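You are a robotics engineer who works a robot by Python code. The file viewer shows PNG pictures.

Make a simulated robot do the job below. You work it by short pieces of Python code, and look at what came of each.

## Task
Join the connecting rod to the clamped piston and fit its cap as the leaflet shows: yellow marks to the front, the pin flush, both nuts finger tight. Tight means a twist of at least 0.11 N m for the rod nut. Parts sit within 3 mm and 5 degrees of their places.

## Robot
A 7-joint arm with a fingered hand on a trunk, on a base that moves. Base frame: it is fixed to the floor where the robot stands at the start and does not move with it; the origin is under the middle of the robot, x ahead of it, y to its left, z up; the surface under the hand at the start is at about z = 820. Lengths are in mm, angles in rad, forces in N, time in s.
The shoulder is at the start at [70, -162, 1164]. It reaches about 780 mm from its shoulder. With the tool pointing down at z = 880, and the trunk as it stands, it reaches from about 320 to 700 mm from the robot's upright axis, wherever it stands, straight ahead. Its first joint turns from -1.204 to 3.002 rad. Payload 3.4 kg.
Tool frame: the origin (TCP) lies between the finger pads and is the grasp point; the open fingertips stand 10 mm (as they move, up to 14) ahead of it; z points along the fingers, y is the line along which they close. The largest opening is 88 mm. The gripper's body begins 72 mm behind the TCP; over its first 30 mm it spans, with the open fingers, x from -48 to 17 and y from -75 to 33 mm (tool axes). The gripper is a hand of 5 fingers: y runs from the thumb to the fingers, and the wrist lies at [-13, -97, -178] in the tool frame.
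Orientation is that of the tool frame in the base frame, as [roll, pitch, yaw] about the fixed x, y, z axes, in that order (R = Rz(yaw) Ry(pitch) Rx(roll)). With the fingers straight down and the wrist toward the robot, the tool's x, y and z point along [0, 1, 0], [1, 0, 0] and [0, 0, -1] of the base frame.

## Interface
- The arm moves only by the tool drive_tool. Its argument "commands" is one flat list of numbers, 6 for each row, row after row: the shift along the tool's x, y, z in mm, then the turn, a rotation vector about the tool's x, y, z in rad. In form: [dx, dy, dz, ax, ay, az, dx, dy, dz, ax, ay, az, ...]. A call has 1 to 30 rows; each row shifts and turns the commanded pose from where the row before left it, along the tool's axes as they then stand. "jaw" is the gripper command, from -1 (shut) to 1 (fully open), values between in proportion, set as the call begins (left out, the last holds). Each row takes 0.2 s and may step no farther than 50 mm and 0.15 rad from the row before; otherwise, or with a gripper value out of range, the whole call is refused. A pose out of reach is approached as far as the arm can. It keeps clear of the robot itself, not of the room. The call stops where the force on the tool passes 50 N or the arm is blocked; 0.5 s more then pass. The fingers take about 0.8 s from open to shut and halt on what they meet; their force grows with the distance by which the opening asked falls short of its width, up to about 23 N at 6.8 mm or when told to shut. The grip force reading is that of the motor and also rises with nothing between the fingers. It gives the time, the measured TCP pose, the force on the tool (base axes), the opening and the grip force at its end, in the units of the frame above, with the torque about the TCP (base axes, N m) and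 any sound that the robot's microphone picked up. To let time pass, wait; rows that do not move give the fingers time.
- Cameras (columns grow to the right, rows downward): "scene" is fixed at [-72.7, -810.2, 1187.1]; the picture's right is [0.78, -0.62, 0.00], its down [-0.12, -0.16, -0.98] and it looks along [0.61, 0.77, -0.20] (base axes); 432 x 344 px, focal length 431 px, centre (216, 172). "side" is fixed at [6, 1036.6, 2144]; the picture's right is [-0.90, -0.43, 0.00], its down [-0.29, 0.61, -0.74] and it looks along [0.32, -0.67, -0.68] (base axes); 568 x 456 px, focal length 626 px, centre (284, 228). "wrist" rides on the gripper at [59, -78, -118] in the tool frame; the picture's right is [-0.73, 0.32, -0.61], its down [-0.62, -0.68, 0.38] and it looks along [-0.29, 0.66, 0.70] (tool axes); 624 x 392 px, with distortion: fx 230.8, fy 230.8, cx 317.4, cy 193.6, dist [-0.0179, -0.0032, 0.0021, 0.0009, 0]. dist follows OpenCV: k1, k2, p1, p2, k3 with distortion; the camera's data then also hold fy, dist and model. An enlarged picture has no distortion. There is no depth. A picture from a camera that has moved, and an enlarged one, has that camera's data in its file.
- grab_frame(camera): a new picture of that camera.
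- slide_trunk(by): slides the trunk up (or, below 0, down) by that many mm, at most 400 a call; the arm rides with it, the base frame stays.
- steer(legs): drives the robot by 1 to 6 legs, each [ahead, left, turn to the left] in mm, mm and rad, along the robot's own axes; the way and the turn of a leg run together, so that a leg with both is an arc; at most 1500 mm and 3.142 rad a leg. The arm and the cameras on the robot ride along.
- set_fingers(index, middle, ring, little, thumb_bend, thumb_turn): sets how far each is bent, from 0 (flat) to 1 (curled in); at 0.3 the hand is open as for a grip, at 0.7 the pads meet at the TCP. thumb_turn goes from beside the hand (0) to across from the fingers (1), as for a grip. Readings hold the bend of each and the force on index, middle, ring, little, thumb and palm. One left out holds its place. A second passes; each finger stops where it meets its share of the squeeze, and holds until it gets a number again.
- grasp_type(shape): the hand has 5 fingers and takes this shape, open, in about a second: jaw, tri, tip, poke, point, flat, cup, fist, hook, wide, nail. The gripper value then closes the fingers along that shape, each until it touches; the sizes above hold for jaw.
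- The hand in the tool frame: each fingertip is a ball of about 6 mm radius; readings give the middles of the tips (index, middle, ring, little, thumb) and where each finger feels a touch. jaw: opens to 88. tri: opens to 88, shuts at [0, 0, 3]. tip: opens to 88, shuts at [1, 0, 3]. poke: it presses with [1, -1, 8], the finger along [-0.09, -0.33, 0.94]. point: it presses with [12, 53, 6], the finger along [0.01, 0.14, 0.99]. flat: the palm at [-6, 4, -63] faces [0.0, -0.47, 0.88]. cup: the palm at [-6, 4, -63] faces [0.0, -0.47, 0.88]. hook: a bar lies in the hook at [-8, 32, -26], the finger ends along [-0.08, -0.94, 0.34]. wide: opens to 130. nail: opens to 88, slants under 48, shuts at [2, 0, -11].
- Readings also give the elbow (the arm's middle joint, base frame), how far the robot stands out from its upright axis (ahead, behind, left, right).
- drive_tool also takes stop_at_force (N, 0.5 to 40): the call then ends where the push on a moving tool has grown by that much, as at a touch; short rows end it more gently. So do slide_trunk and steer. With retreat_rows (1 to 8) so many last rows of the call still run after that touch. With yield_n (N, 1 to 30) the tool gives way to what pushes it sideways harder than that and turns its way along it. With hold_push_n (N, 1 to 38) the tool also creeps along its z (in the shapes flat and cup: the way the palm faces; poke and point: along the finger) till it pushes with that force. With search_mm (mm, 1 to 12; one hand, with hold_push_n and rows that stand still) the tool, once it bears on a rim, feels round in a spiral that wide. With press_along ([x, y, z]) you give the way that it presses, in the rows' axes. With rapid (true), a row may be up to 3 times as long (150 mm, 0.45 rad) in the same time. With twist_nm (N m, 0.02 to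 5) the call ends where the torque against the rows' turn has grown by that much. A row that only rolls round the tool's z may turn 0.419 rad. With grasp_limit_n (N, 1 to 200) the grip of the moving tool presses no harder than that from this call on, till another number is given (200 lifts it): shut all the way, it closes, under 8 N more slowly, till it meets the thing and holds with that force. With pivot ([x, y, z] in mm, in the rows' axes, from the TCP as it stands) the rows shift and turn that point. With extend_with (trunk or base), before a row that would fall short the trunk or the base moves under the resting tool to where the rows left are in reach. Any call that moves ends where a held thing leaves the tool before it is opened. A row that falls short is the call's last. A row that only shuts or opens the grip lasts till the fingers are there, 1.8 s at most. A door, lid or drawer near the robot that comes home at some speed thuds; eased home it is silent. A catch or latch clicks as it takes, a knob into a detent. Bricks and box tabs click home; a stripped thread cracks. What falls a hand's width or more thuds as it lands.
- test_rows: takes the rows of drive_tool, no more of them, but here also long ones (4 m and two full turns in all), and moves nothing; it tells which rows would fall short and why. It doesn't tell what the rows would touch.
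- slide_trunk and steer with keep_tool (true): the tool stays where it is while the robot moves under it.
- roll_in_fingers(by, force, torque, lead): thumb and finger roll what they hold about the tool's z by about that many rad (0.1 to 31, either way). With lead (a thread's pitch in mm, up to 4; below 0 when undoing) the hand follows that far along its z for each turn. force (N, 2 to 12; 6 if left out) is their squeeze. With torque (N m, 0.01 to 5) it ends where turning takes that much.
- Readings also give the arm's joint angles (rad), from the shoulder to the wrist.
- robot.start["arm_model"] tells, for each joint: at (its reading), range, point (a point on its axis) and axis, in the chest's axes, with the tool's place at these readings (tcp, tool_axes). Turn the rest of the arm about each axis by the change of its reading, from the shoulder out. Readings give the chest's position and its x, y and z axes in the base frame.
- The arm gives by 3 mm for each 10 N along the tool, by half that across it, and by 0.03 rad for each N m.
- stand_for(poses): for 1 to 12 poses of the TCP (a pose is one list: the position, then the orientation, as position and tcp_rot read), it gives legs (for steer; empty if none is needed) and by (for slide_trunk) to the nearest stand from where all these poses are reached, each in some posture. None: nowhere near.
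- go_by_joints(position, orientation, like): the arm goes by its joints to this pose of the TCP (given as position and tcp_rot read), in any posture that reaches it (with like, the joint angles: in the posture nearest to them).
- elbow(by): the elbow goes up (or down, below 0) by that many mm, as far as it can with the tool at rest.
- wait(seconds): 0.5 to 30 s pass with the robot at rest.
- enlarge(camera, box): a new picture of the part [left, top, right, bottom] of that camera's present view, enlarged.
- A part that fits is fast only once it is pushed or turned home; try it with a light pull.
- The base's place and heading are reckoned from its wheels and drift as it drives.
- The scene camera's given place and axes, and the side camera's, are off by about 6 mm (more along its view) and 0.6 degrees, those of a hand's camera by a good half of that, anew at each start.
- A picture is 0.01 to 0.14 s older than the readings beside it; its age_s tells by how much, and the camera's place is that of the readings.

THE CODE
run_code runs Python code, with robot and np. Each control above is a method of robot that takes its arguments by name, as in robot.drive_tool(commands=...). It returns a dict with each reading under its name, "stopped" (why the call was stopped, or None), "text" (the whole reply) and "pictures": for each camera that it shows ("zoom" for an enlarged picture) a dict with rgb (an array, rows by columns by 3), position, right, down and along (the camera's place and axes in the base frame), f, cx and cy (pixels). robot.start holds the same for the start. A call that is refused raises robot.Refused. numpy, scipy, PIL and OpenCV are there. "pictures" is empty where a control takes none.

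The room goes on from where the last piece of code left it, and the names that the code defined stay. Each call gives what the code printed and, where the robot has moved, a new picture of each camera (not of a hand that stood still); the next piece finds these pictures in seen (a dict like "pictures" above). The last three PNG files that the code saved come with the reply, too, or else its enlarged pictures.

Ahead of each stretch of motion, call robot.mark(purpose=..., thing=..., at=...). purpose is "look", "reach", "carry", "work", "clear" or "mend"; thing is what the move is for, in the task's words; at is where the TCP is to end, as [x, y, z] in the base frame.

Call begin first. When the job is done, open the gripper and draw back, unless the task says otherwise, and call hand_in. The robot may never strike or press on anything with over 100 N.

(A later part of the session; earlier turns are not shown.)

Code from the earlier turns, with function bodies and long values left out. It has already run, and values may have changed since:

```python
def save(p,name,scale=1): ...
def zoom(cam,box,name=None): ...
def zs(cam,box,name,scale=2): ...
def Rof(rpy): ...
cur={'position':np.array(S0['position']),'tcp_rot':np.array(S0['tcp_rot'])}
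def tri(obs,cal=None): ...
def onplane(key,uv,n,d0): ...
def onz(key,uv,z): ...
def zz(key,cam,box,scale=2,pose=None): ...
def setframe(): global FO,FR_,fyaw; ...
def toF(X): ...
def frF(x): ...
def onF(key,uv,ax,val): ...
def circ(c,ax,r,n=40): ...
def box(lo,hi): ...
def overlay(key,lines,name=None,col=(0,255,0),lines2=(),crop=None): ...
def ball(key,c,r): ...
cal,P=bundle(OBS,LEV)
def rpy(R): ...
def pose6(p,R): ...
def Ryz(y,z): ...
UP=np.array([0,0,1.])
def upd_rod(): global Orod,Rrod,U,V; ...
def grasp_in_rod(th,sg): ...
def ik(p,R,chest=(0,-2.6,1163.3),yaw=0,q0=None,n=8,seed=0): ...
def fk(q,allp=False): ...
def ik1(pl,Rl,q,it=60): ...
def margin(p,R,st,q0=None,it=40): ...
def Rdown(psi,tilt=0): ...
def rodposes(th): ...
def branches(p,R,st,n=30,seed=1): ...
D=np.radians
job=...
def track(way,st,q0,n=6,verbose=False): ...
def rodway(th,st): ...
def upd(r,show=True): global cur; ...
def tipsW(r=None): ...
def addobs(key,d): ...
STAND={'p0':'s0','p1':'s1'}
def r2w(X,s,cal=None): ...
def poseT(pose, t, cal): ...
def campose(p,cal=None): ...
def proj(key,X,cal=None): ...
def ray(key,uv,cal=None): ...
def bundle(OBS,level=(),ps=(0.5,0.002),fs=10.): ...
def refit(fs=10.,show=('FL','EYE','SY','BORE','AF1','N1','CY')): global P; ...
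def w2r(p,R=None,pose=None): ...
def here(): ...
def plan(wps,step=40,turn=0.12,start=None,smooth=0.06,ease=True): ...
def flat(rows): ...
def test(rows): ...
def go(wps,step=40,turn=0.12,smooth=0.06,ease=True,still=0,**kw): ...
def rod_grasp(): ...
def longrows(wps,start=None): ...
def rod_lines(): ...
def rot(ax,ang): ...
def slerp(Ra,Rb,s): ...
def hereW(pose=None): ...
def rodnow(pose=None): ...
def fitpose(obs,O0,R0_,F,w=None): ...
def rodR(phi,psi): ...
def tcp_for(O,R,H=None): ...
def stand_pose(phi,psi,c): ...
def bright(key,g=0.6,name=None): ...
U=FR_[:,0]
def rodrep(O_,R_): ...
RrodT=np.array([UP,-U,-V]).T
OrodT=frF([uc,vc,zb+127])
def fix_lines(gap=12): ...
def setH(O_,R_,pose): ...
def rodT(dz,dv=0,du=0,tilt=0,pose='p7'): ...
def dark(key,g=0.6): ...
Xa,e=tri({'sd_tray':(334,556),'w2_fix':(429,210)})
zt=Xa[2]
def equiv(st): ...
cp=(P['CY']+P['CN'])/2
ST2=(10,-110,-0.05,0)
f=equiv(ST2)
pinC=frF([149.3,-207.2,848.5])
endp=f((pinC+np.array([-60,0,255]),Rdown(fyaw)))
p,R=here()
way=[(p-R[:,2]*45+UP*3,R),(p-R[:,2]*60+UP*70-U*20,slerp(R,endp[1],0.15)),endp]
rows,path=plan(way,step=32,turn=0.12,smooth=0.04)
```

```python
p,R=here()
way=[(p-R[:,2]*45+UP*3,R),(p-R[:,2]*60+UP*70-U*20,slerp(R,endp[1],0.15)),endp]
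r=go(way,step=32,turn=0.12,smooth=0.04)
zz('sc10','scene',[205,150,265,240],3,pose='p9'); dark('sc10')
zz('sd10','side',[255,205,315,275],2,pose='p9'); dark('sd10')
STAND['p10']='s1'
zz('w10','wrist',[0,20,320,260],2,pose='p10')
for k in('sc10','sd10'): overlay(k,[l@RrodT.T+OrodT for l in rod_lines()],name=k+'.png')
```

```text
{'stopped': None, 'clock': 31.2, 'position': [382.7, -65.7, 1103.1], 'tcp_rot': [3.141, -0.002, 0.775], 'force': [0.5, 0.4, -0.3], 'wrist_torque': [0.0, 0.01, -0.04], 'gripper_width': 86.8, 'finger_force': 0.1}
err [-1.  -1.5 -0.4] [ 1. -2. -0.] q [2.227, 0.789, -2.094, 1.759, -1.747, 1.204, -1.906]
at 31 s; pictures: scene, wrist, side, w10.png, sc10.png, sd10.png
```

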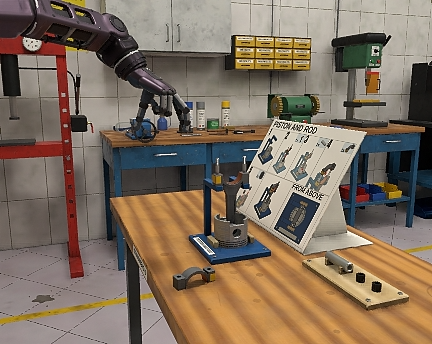

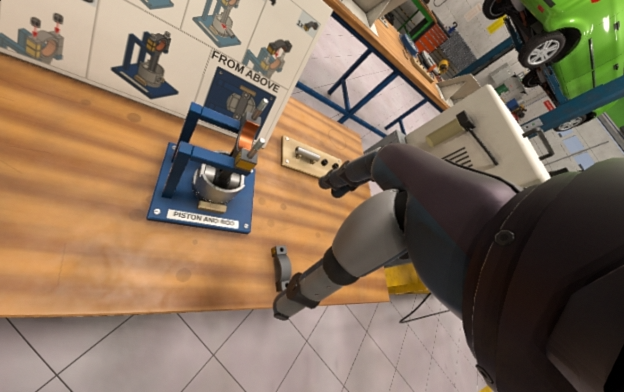

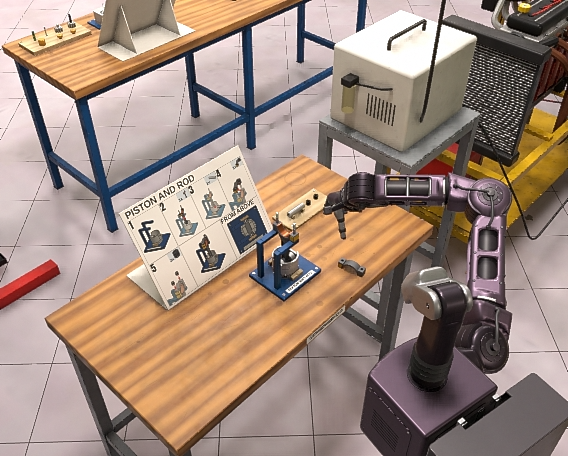

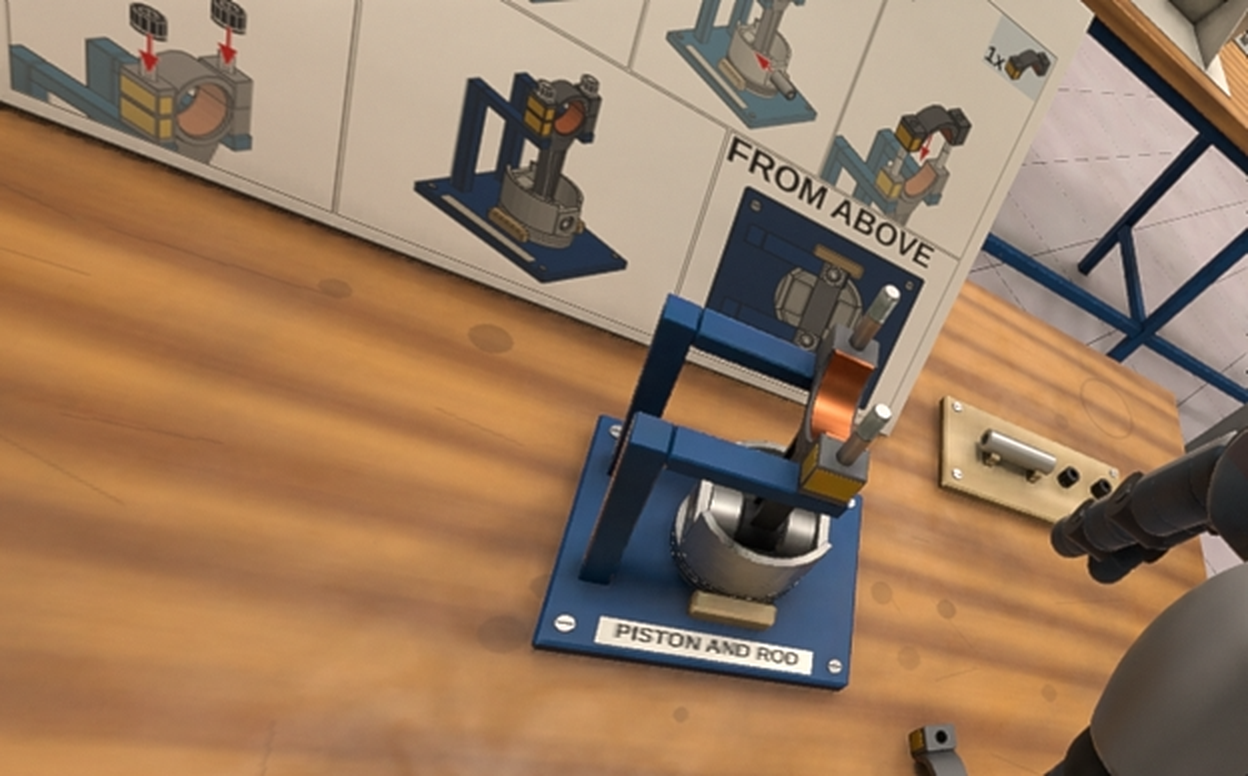

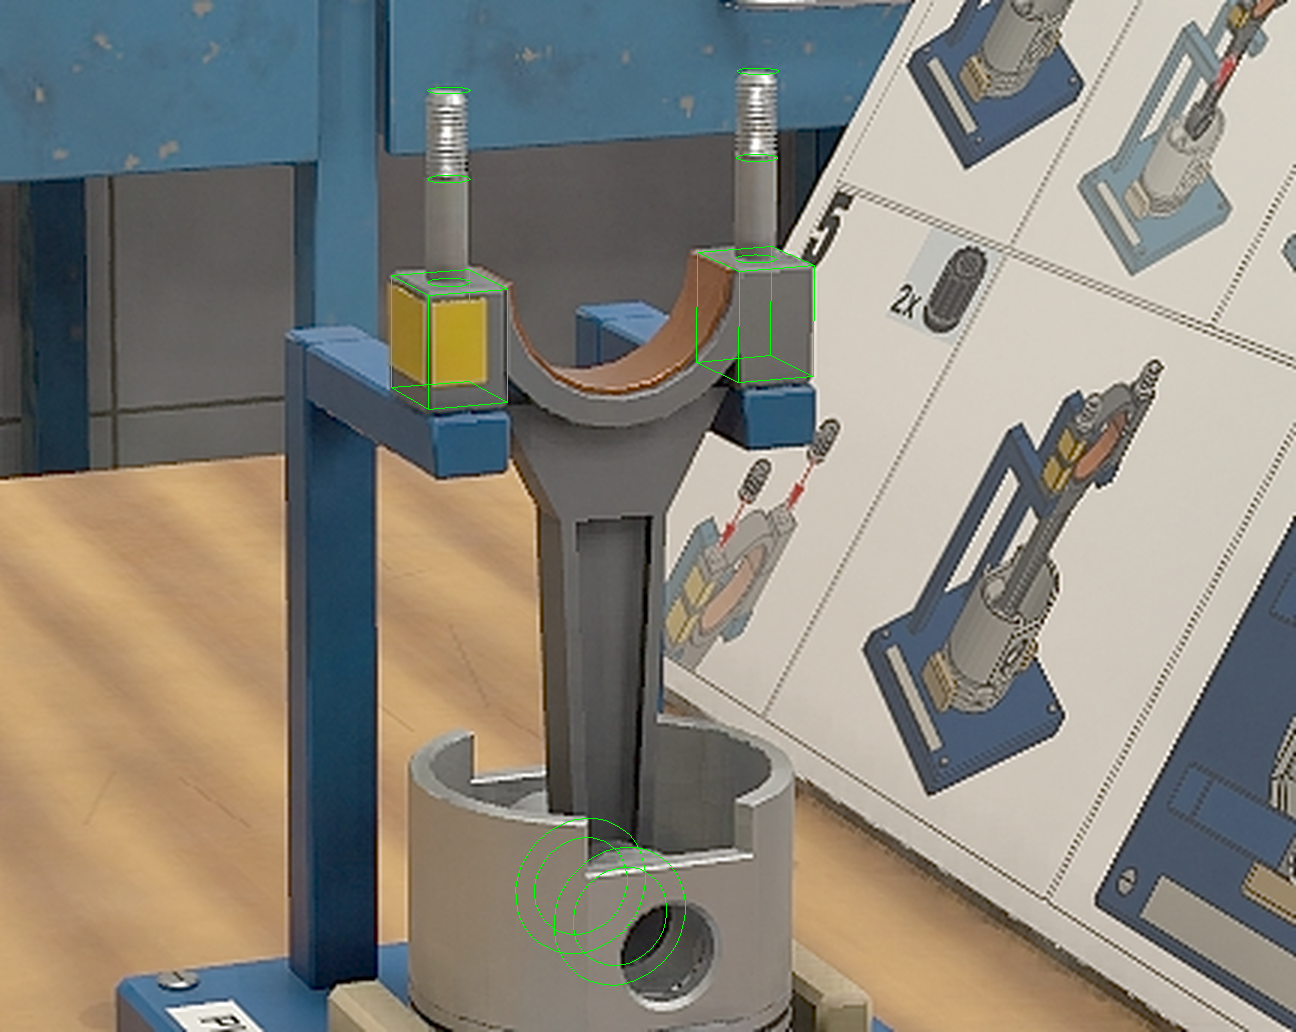

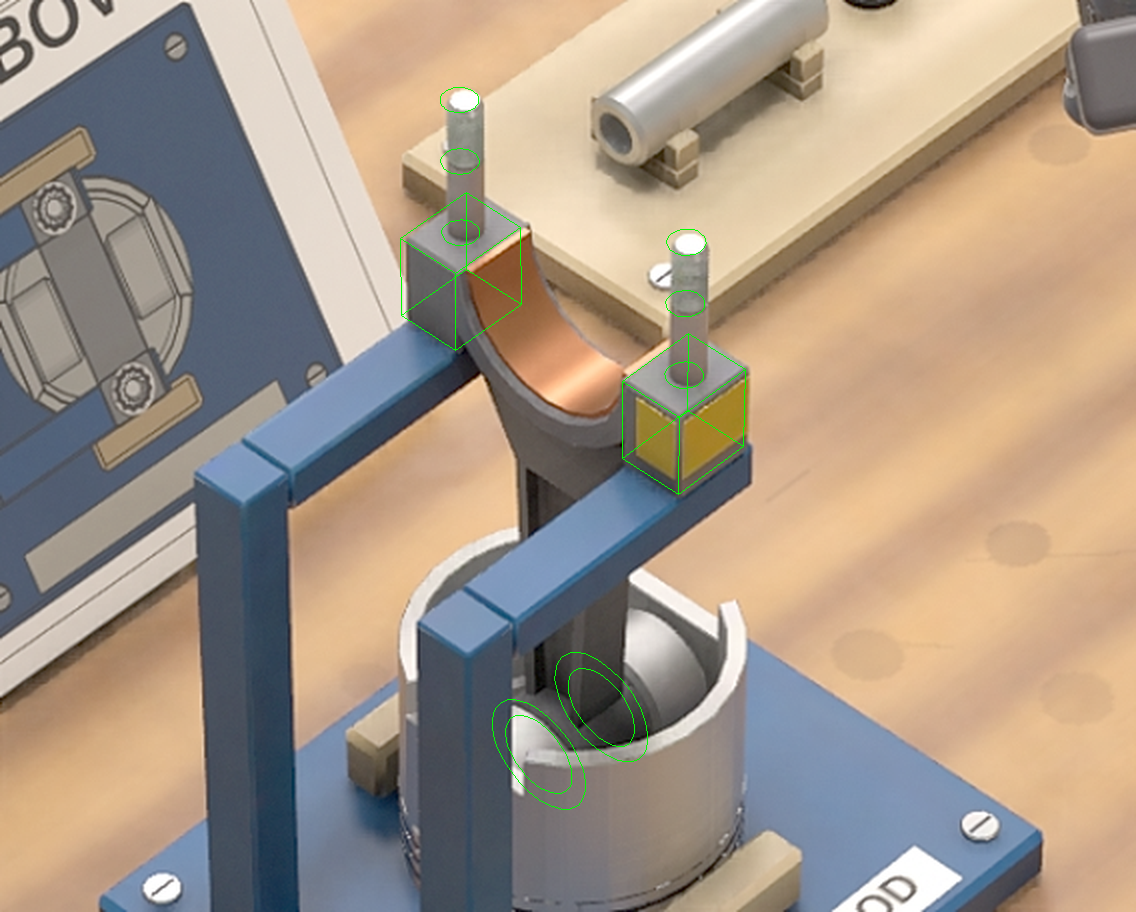

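```python
robot.mark(purpose='reach',thing='piston pin',at=[float(x) for x in pinC+UP*3])
r=upd(robot.steer(legs=[[146,-483,0.482]])); print(r['text'])
CS='s2'; STAND['p11']='s2'
zz('w11_fix','wrist',[0,60,220,300],2,pose='p11')
zz('w11_tray','wrist',[180,170,340,340],2,pose='p11')
for k in('w11_fix','w11_tray'): print({n:proj(k,P[n]).round(0).tolist() for n in P if np.all(proj(k,P[n])>0) and np.all(proj(k,P[n])<[1248,776])})
```

```text
{'stopped': None, 'clock': 34.7, 'position': [560.2, -332.6, 1103.3], 'tcp_rot': [3.139, 0.002, 1.26], 'force': [0.1, -0.2, -0.4], 'wrist_torque': [0.0, -0.01, -0.03], 'gripper_width': 86.8, 'finger_force': 0.1}
clock: 34.7
position: [560.2, -332.6, 1103.3]
tcp_rot: [3.139, 0.002, 1.26]
force: [0.1, -0.2, -0.4]
wrist_torque: [0.0, -0.01, -0.03]
gripper_width: 86.8
finger_force: 0.1
shape: tri
bend: [0.31, 0.3, 0.95, 0.96, 0.3, 0.97]
finger forces: [0.0, 0.0, 0.1, 0.0, 0.1, 0.1]
fingertips: [[6.7, 47.4, 3.0], [-6.6, 48.9, 3.7], [-21.2, -5.9, -46.0], [-31.5, -5.9, -52.3], [-0.3, -50.3, 1.2]]
joint angles: [2.227, 0.789, -2.094, 1.758, -1.747, 1.204, -1.909]
elbow: [257.4, -474.3, 1295.8]
trunk travel left (down, up): [-650.0, 290.0]
robot x, y, heading: [9.6, -99.9, -0.051]
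stands out: [621.0, 261.0, 261.0, 441.0]
chest position: [13.5, -102.5, 1163.7]
chest axes: [[0.9987, -0.0519, -0.001], [0.0519, 0.9987, 0.0022], [0.0009, -0.0022, 1.0]]
{'BR': [342.0, 596.0], 'T1': [640.0, 599.0], 'T2': [728.0, 497.0], 'T3': [924.0, 774.0], 'T4': [973.0, 666.0], 'N1': [873.0, 653.0], 'N2': [930.0, 686.0], 'PB': [85.0, 595.0], 'PBl': [101.0, 606.0], 'BORE': [51.0, 664.0]}
{'T1': [259.0, 348.0], 'T2': [390.0, 196.0], 'T3': [684.0, 610.0], 'T4': [756.0, 448.0], 'N1': [608.0, 428.0], 'N2': [693.0, 479.0]}
at 35 s; pictures: scene, wrist, side, w11_fix.png, w11_tray.png
```

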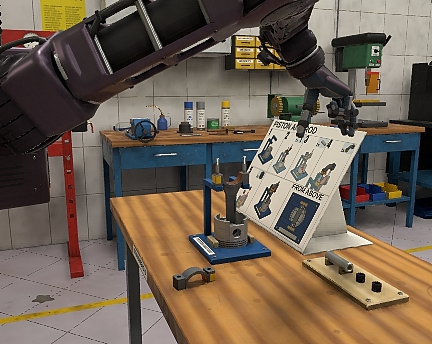

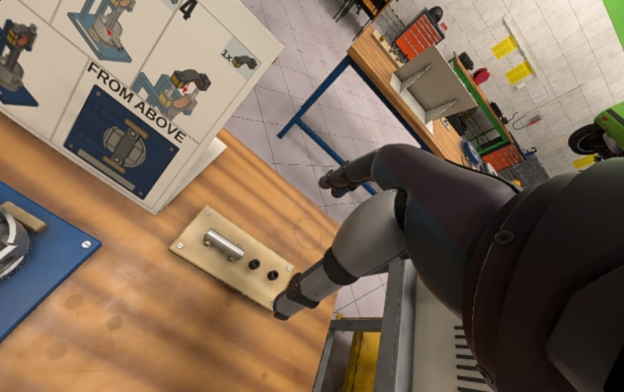

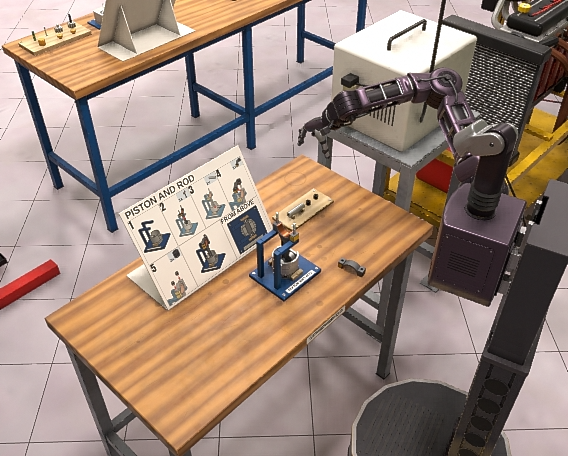

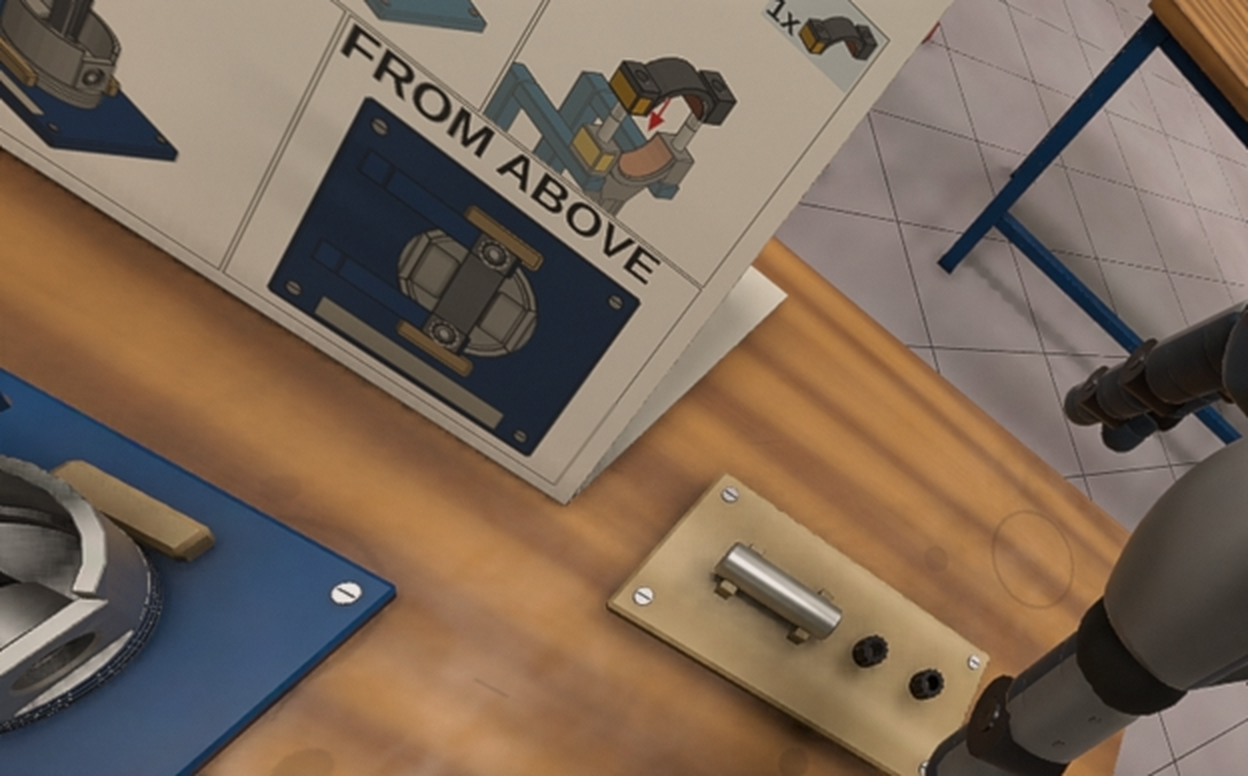

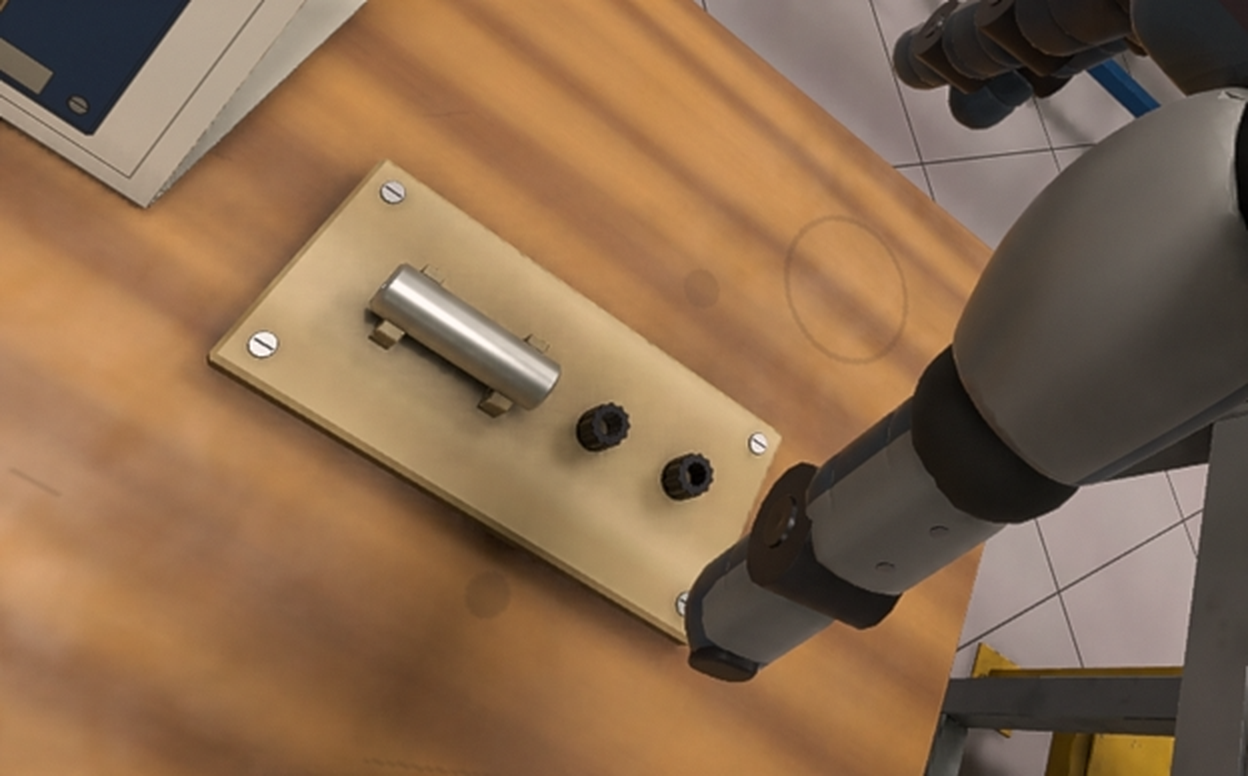

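```python
addobs('w11_fix',{'BR':(345,593),'PB':(88,592),'PBl':(106,603)})
addobs('w11_tray',{'T1':(262,344),'T2':(393,192),'T4':(758,443),'N1':(610,423),'N2':(695,474)})
addobs('w10',{'FL':(565,623),'FR':(835,666),'T1':(957,474),'T2':(958,407),'CY':(941,737)})
refit(0.01); U=FR_[:,0];V=FR_[:,1]
uc=(toF(P['PF'])[0]+toF(P['PB'])[0])/2; vc=(toF(P['PB'])[1]+toF(P['PBL'])[1])/2; zb=P['BORE'][2]; print(uc,vc,zb)
RrodT=np.array([UP,-U,-V]).T; OrodT=frF([uc,vc,zb+127])
def pin_lines(L=67,r=10):
    out=[circ((0,s*L/2,0),(0,1,0),rr) for s in(1,-1) for rr in(r-1,6)]+[circ((0,s*(L/2-1),0),(0,1,0),r) for s in(1,-1)]
    return out
pc=np.array([149.2,-207.3,848.3])
ups=[]
for sv in(1,-1):
    for su in(1,-1): ups+=box((pc[0]+su*13-2.5,pc[1]+sv*24-3,833),(pc[0]+su*13+2.5,pc[1]+sv*24+3,846))
for k in('sd_tray','sc_tray','w11_tray'): overlay(k,[frF(l+pc) for l in pin_lines()],lines2=[frF(l) for l in ups])
```

```text
rms 0.47492651705744104 max 1.9607124640055051
[534.977 -94.871   0.   ] [-17.956 -17.984]
scene [-1.6  3.6  4.4] [6.7 3.1 1.4]
side [ 1.6 -1.7  0.9] [ 1.6  0.9 -0.2]
wrist [ -1.8   0.7 -10.5] [-3.   5.7  3.4]
p0 [ 0.   0.  -0.1] [ 0.6 -0.1  0.1]
p1 [0.5 0.2 0.2] [ 0.2 -0.3 -0.4]
p10 [-0.2  0.  -0.1] [0.2 1.3 0.1]
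p11 [-0.   0.  -0.2] [ 0.1  0.4 -0. ]
p2 [-0.2  0.2  0. ] [-0.2 -0.2 -0.6]
p7 [ 0.  -0.5  0.2] [-1.7 -0.6  1.2]
s1 [0.7 0.8 0. ] [-0.  0.  0.]
s2 [-0.5  0.6 -0. ] [ 0.   0.  -3.4]
f [ 0.  0. -0.] [ 0. -0. -0.]
FL [500.2 -11.  836.4] [-59.   69.  836.4] 0.32
EYE [648.8  82.9 842.5] [ 53.5 204.2 842.5] 0.35
SY [489.6 131.  831.9] [-112.9  200.8  831.9] 0.32
BORE [ 528.1 -133.6  868.7] [  5.4 -38.9 868.7] 0.02
AF1 [ 496.7 -101.1  972. ] [-34.5 -17.7 972. ] 0.41
N1 [ 596.5 -397.8  847.2] [ 152.  -269.1  847.2] 0.77
CY [ 400.  -198.1  842.9] [ -96.5 -139.8  842.9] 0.38
5.147718927522146 -4.816597707462014 868.6672676641303
at 35 s; pictures: o_sd_tray.png, o_sc_tray.png, o_w11_tray.png
```

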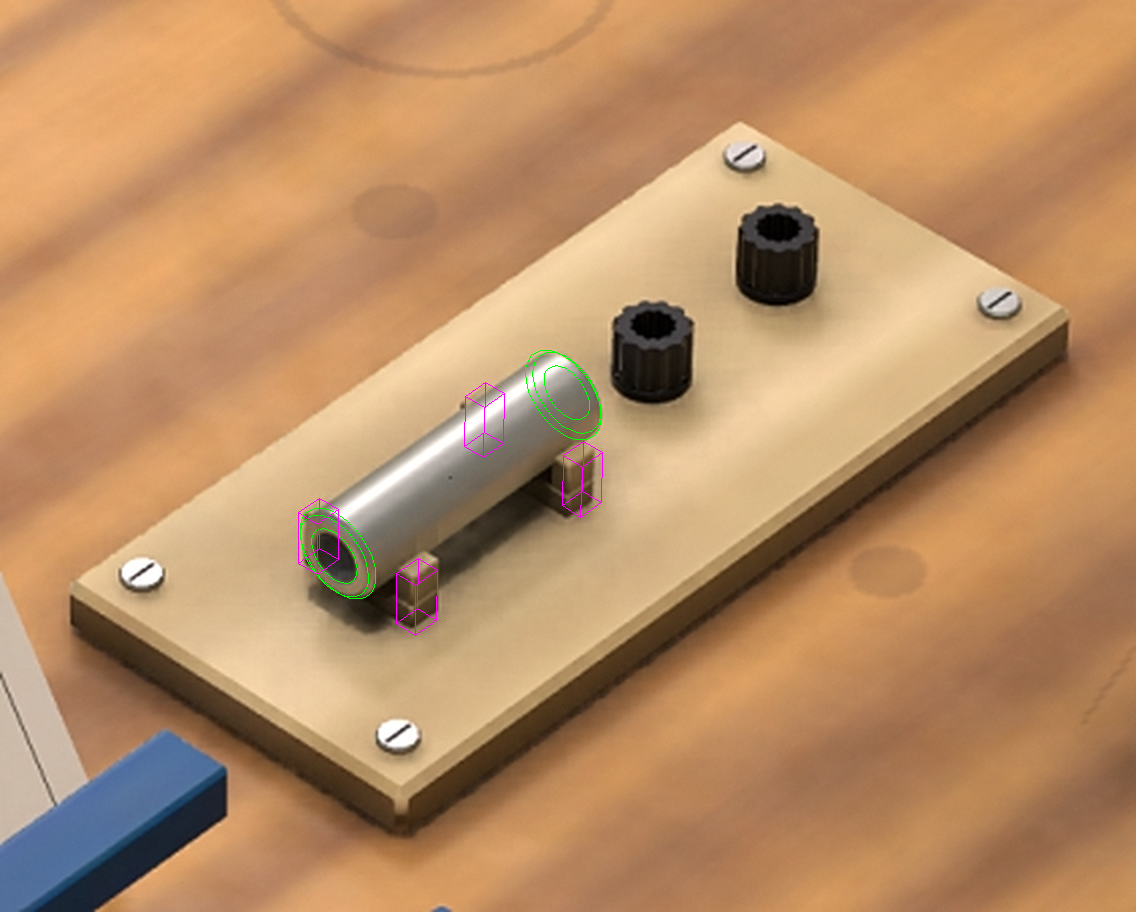

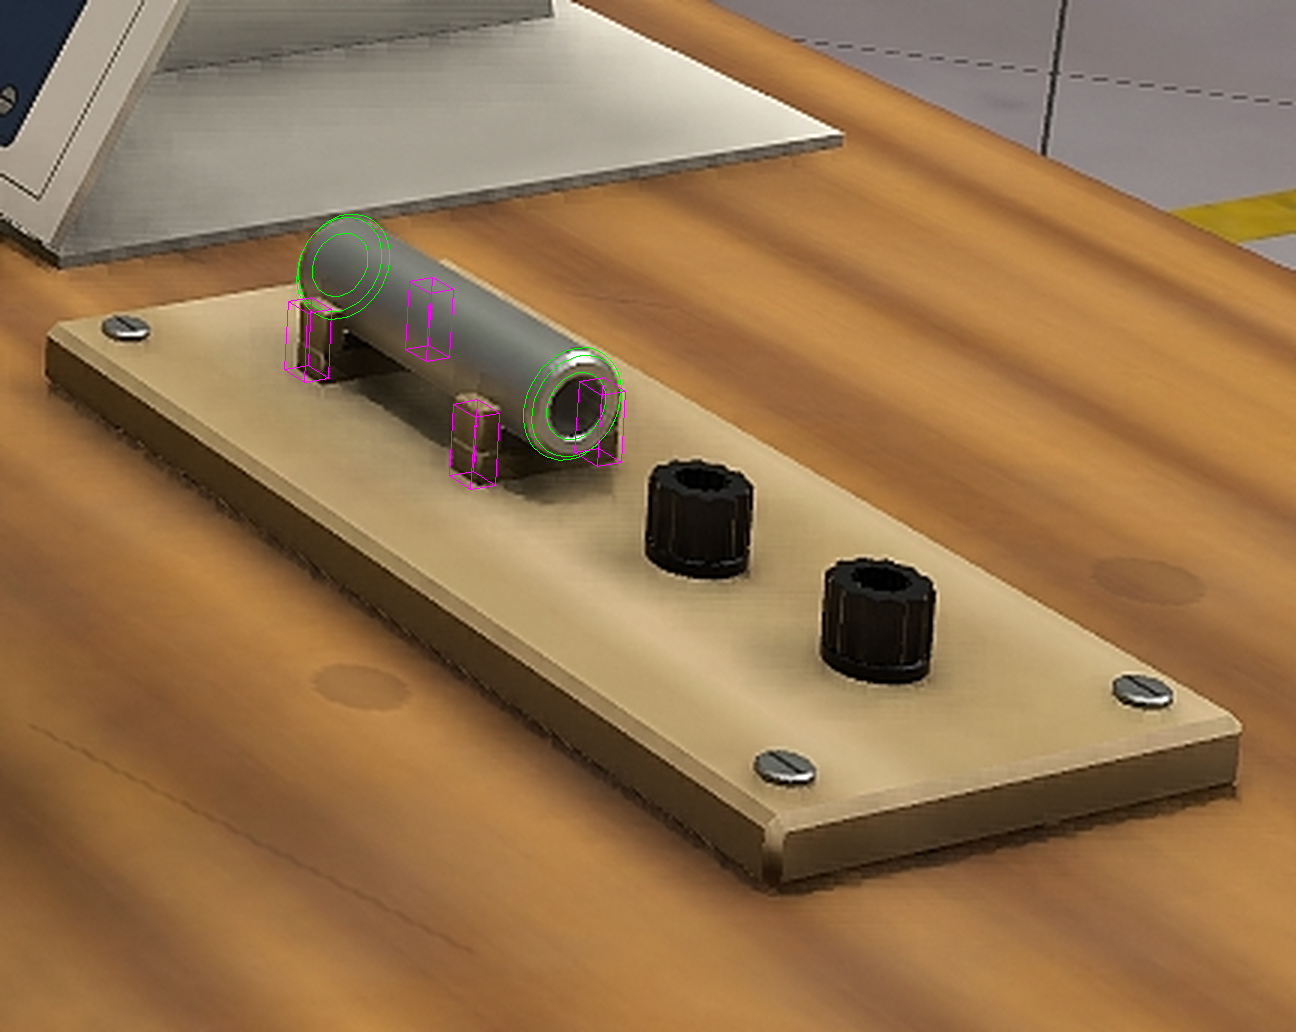

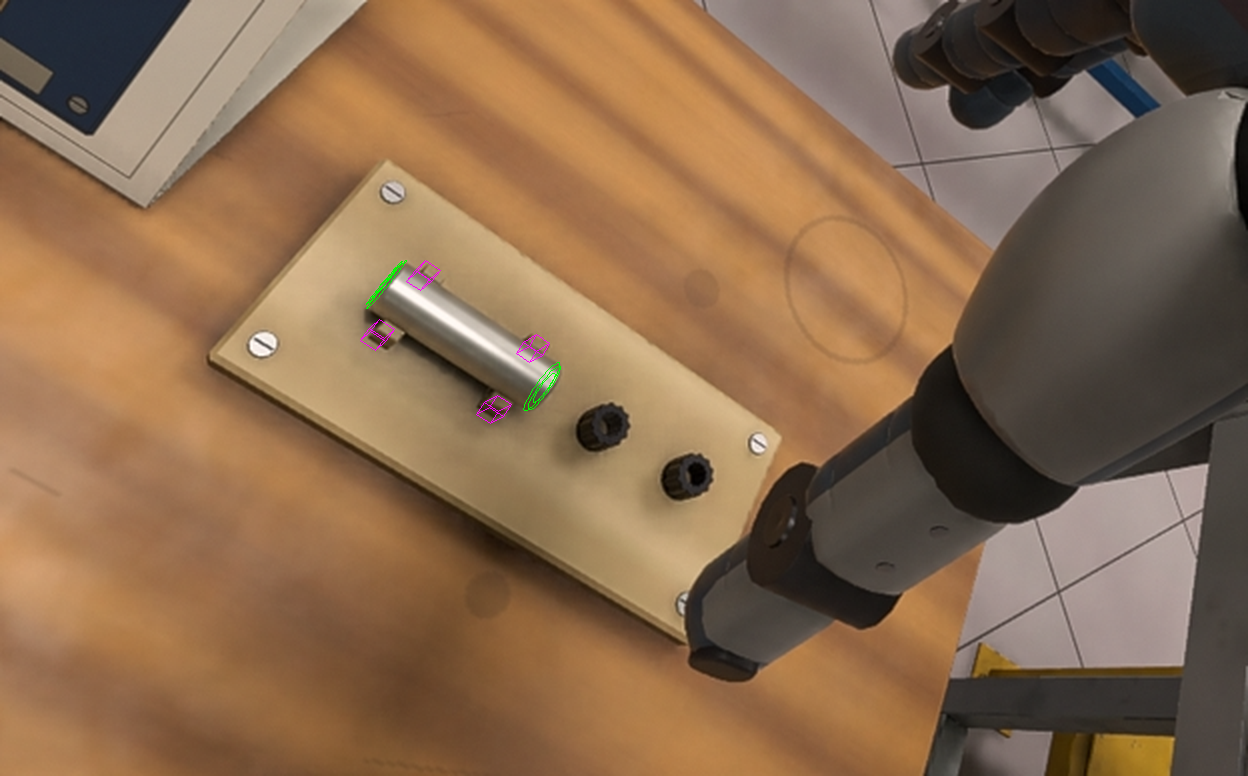

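```python
pc=np.array([149.3,-207.4,848.4])
pg,pR=w2r(frF(pc+[0,-3.5,2.6]),Rdown(fyaw))
r=go([(pg+UP*70+U*-6,pR),(pg+UP*24,pR)],step=40,smooth=0.08,jaw=-0.08)
print(cur['fingertips'])
STAND['p12']='s2'
zz('w12','wrist',[170,140,400,345],2,pose='p12')
overlay('w12',[frF(l+pc) for l in pin_lines(66,9.9)]+[circ(P[n],UP,3.5) for n in('T1','T2','T4')],name='w12.png')
zz('sc12','scene',[305,215,385,290],3,pose='p12')
overlay('sc12',[ball('sc12',r2w(t,'s2'),6) for t in tipsW()],name='sc12.png')
```

```text
{'stopped': None, 'clock': 36.7, 'position': [613.3, -341.1, 875.6], 'tcp_rot': [3.139, 0.002, 1.26], 'force': [-0.4, 0.5, 0.2], 'wrist_torque': [-0.01, 0.0, 0.01], 'gripper_width': 40.7, 'finger_force': 0.2}
err [-0.1  0.6  0.6] [-3. -2. -1.] q [1.672, 0.667, -2.145, 1.485, -2.187, 0.853, -1.676]
[[7.1, 26.5, 2.7], [-6.4, 25.8, 3.1], [-21.2, -5.9, -46.0], [-31.5, -5.9, -52.3], [0.6, -27.0, 1.9]]
at 37 s; pictures: scene, wrist, side, w12.png, sc12.png
```

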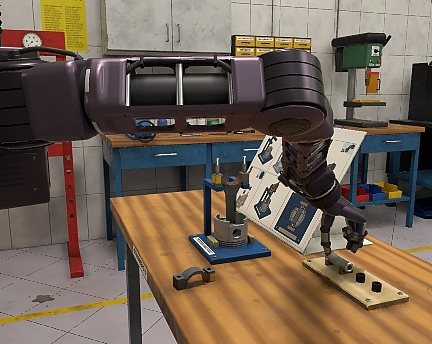

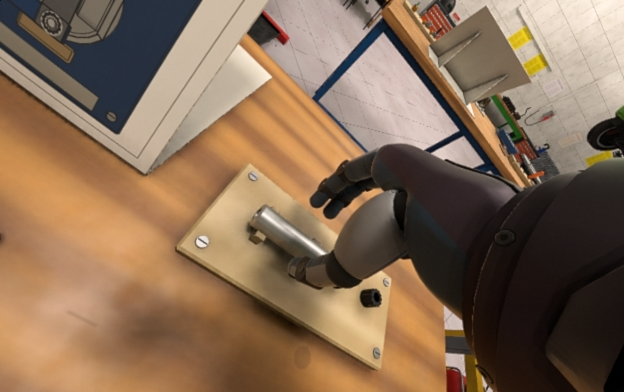

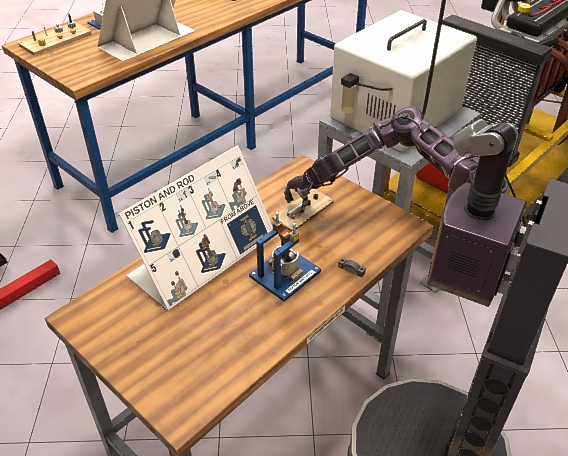

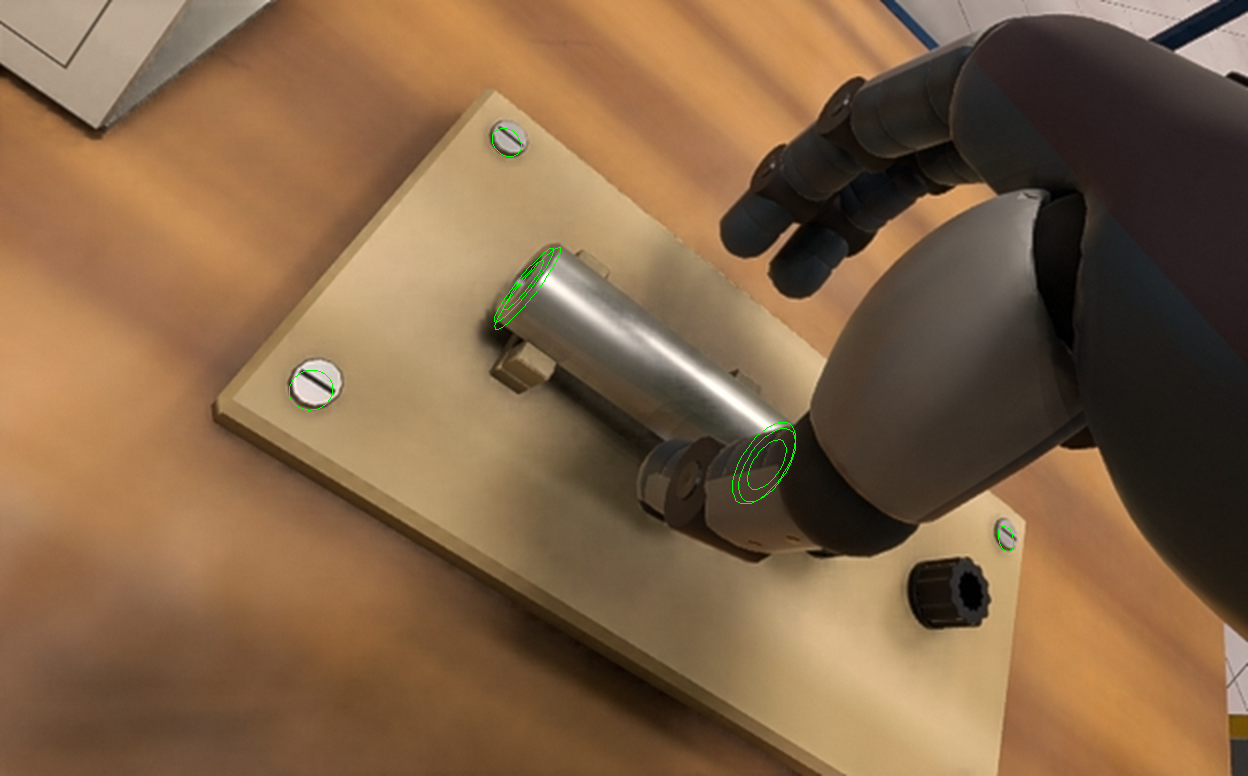

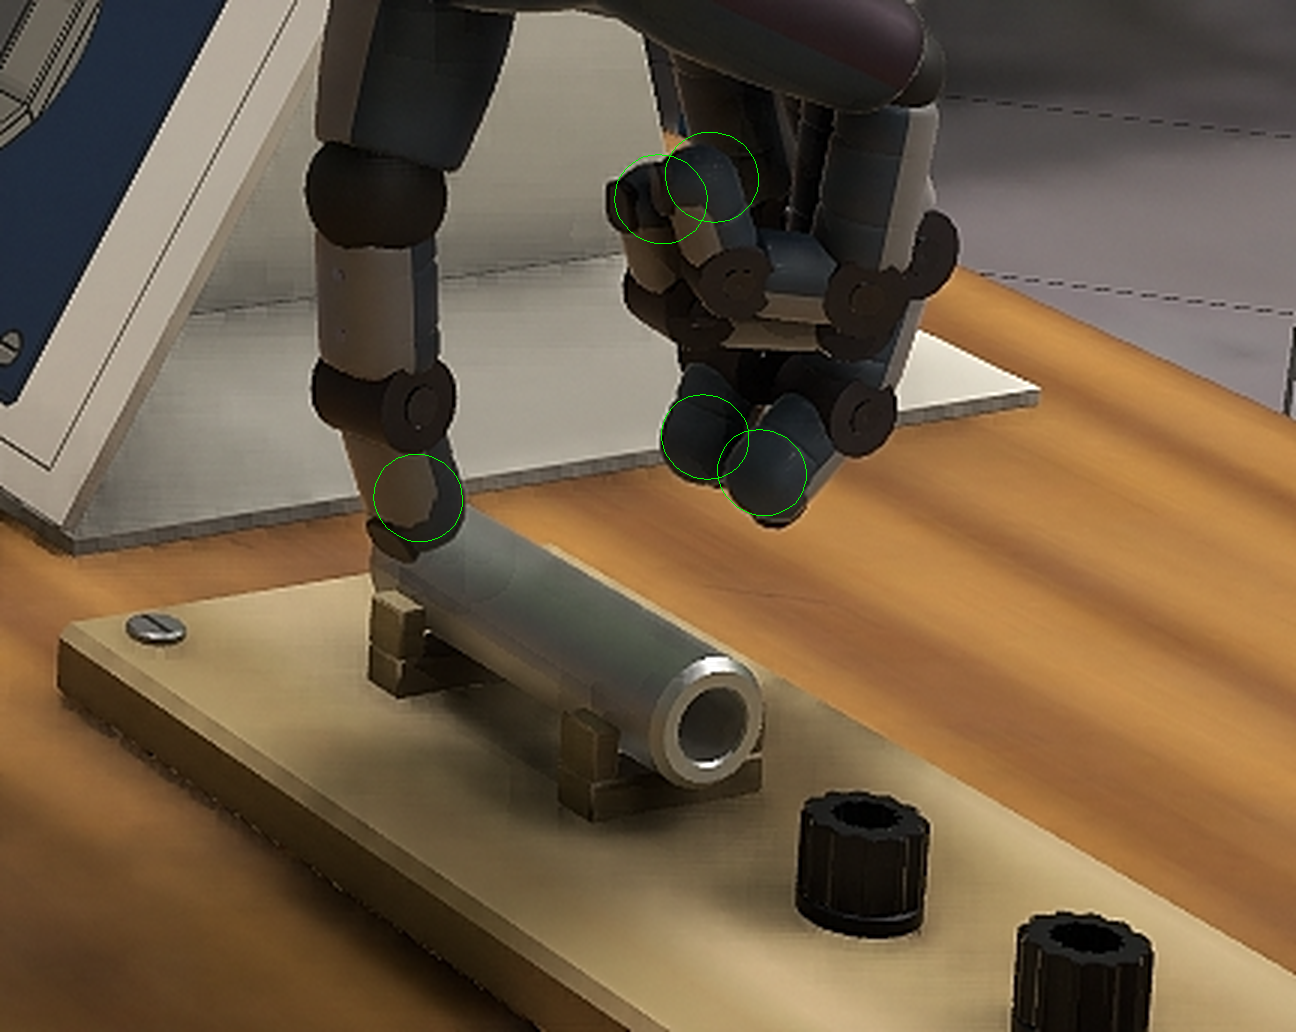

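```python
r=go([(pg+U*0.4,pR)],step=12)
r=upd(robot.drive_tool(commands=[0]*6,jaw=-1,grasp_limit_n=18)); print(r['text'])
STAND['p13']='s2'
zz('w13','wrist',[210,150,380,310],2,pose='p13')
overlay('w13',[frF(l+pc) for l in pin_lines(66,9.9)],name='w13.png')
zz('sc13','scene',[315,235,370,285],3,pose='p13'); dark('sc13')
overlay('sc13',[frF(l+pc) for l in pin_lines(66,9.9)],name='sc13.png')
```

```text
{'stopped': None, 'clock': 37.9, 'position': [612.7, -341.9, 849.0], 'tcp_rot': [3.141, 0.0, 1.26], 'force': [-0.8, 0.1, -0.7], 'wrist_torque': [0.01, 0.03, 0.01], 'gripper_width': 41.2, 'finger_force': 0.0}
err [-1.1 -0.  -2. ] [-0. -1. -1.] q [1.614, 0.653, -2.147, 1.449, -2.231, 0.82, -1.646]
{'stopped': None, 'clock': 40.0, 'position': [613.6, -341.9, 849.9], 'tcp_rot': [-3.14, 0.0, 1.262], 'force': [2.4, -0.9, -0.6], 'wrist_torque': [0.01, 0.03, 0.04], 'gripper_width': 12.5, 'finger_force': 18.2}
clock: 40.0
position: [613.6, -341.9, 849.9]
tcp_rot: [-3.14, 0.0, 1.262]
force: [2.4, -0.9, -0.6]
mean force: [0.84, -0.41, -0.13]
wrist_torque: [0.01, 0.03, 0.04]
gripper_width: 12.5
finger_force: 18.2
shape: tri
bend: [0.64, 0.64, 0.99, 1.0, 0.63, 1.0]
finger forces: [9.7, 9.2, 0.1, 0.1, 16.3, 0.1]
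fingertips: [[7.2, 12.4, 2.4], [-8.7, 11.7, 2.4], [-21.1, -6.3, -51.3], [-30.0, -5.5, -56.2], [-0.1, -13.4, 2.1]]
touch: [[7.5, 8.6, 3.3], [-8.6, 9.3, 2.7], -, -, [0.1, -10.1, 1.5]]
joint angles: [1.614, 0.653, -2.145, 1.449, -2.231, 0.819, -1.646]
elbow: [324.1, -446.2, 1160.2]
joints allow a turn about the tool's z of: [1.396, -0.524]
trunk travel left (down, up): [-650.0, 290.0]
robot x, y, heading: [9.6, -99.9, -0.051]
stands out: [656.0, 261.0, 261.0, 409.0]
chest position: [13.9, -102.4, 1162.9]
chest axes: [[0.9987, -0.0518, -0.0016], [0.0518, 0.9987, 0.0017], [0.0015, -0.0018, 1.0]]
at 40 s; pictures: scene, wrist, side, w13.png, sc13.png
```

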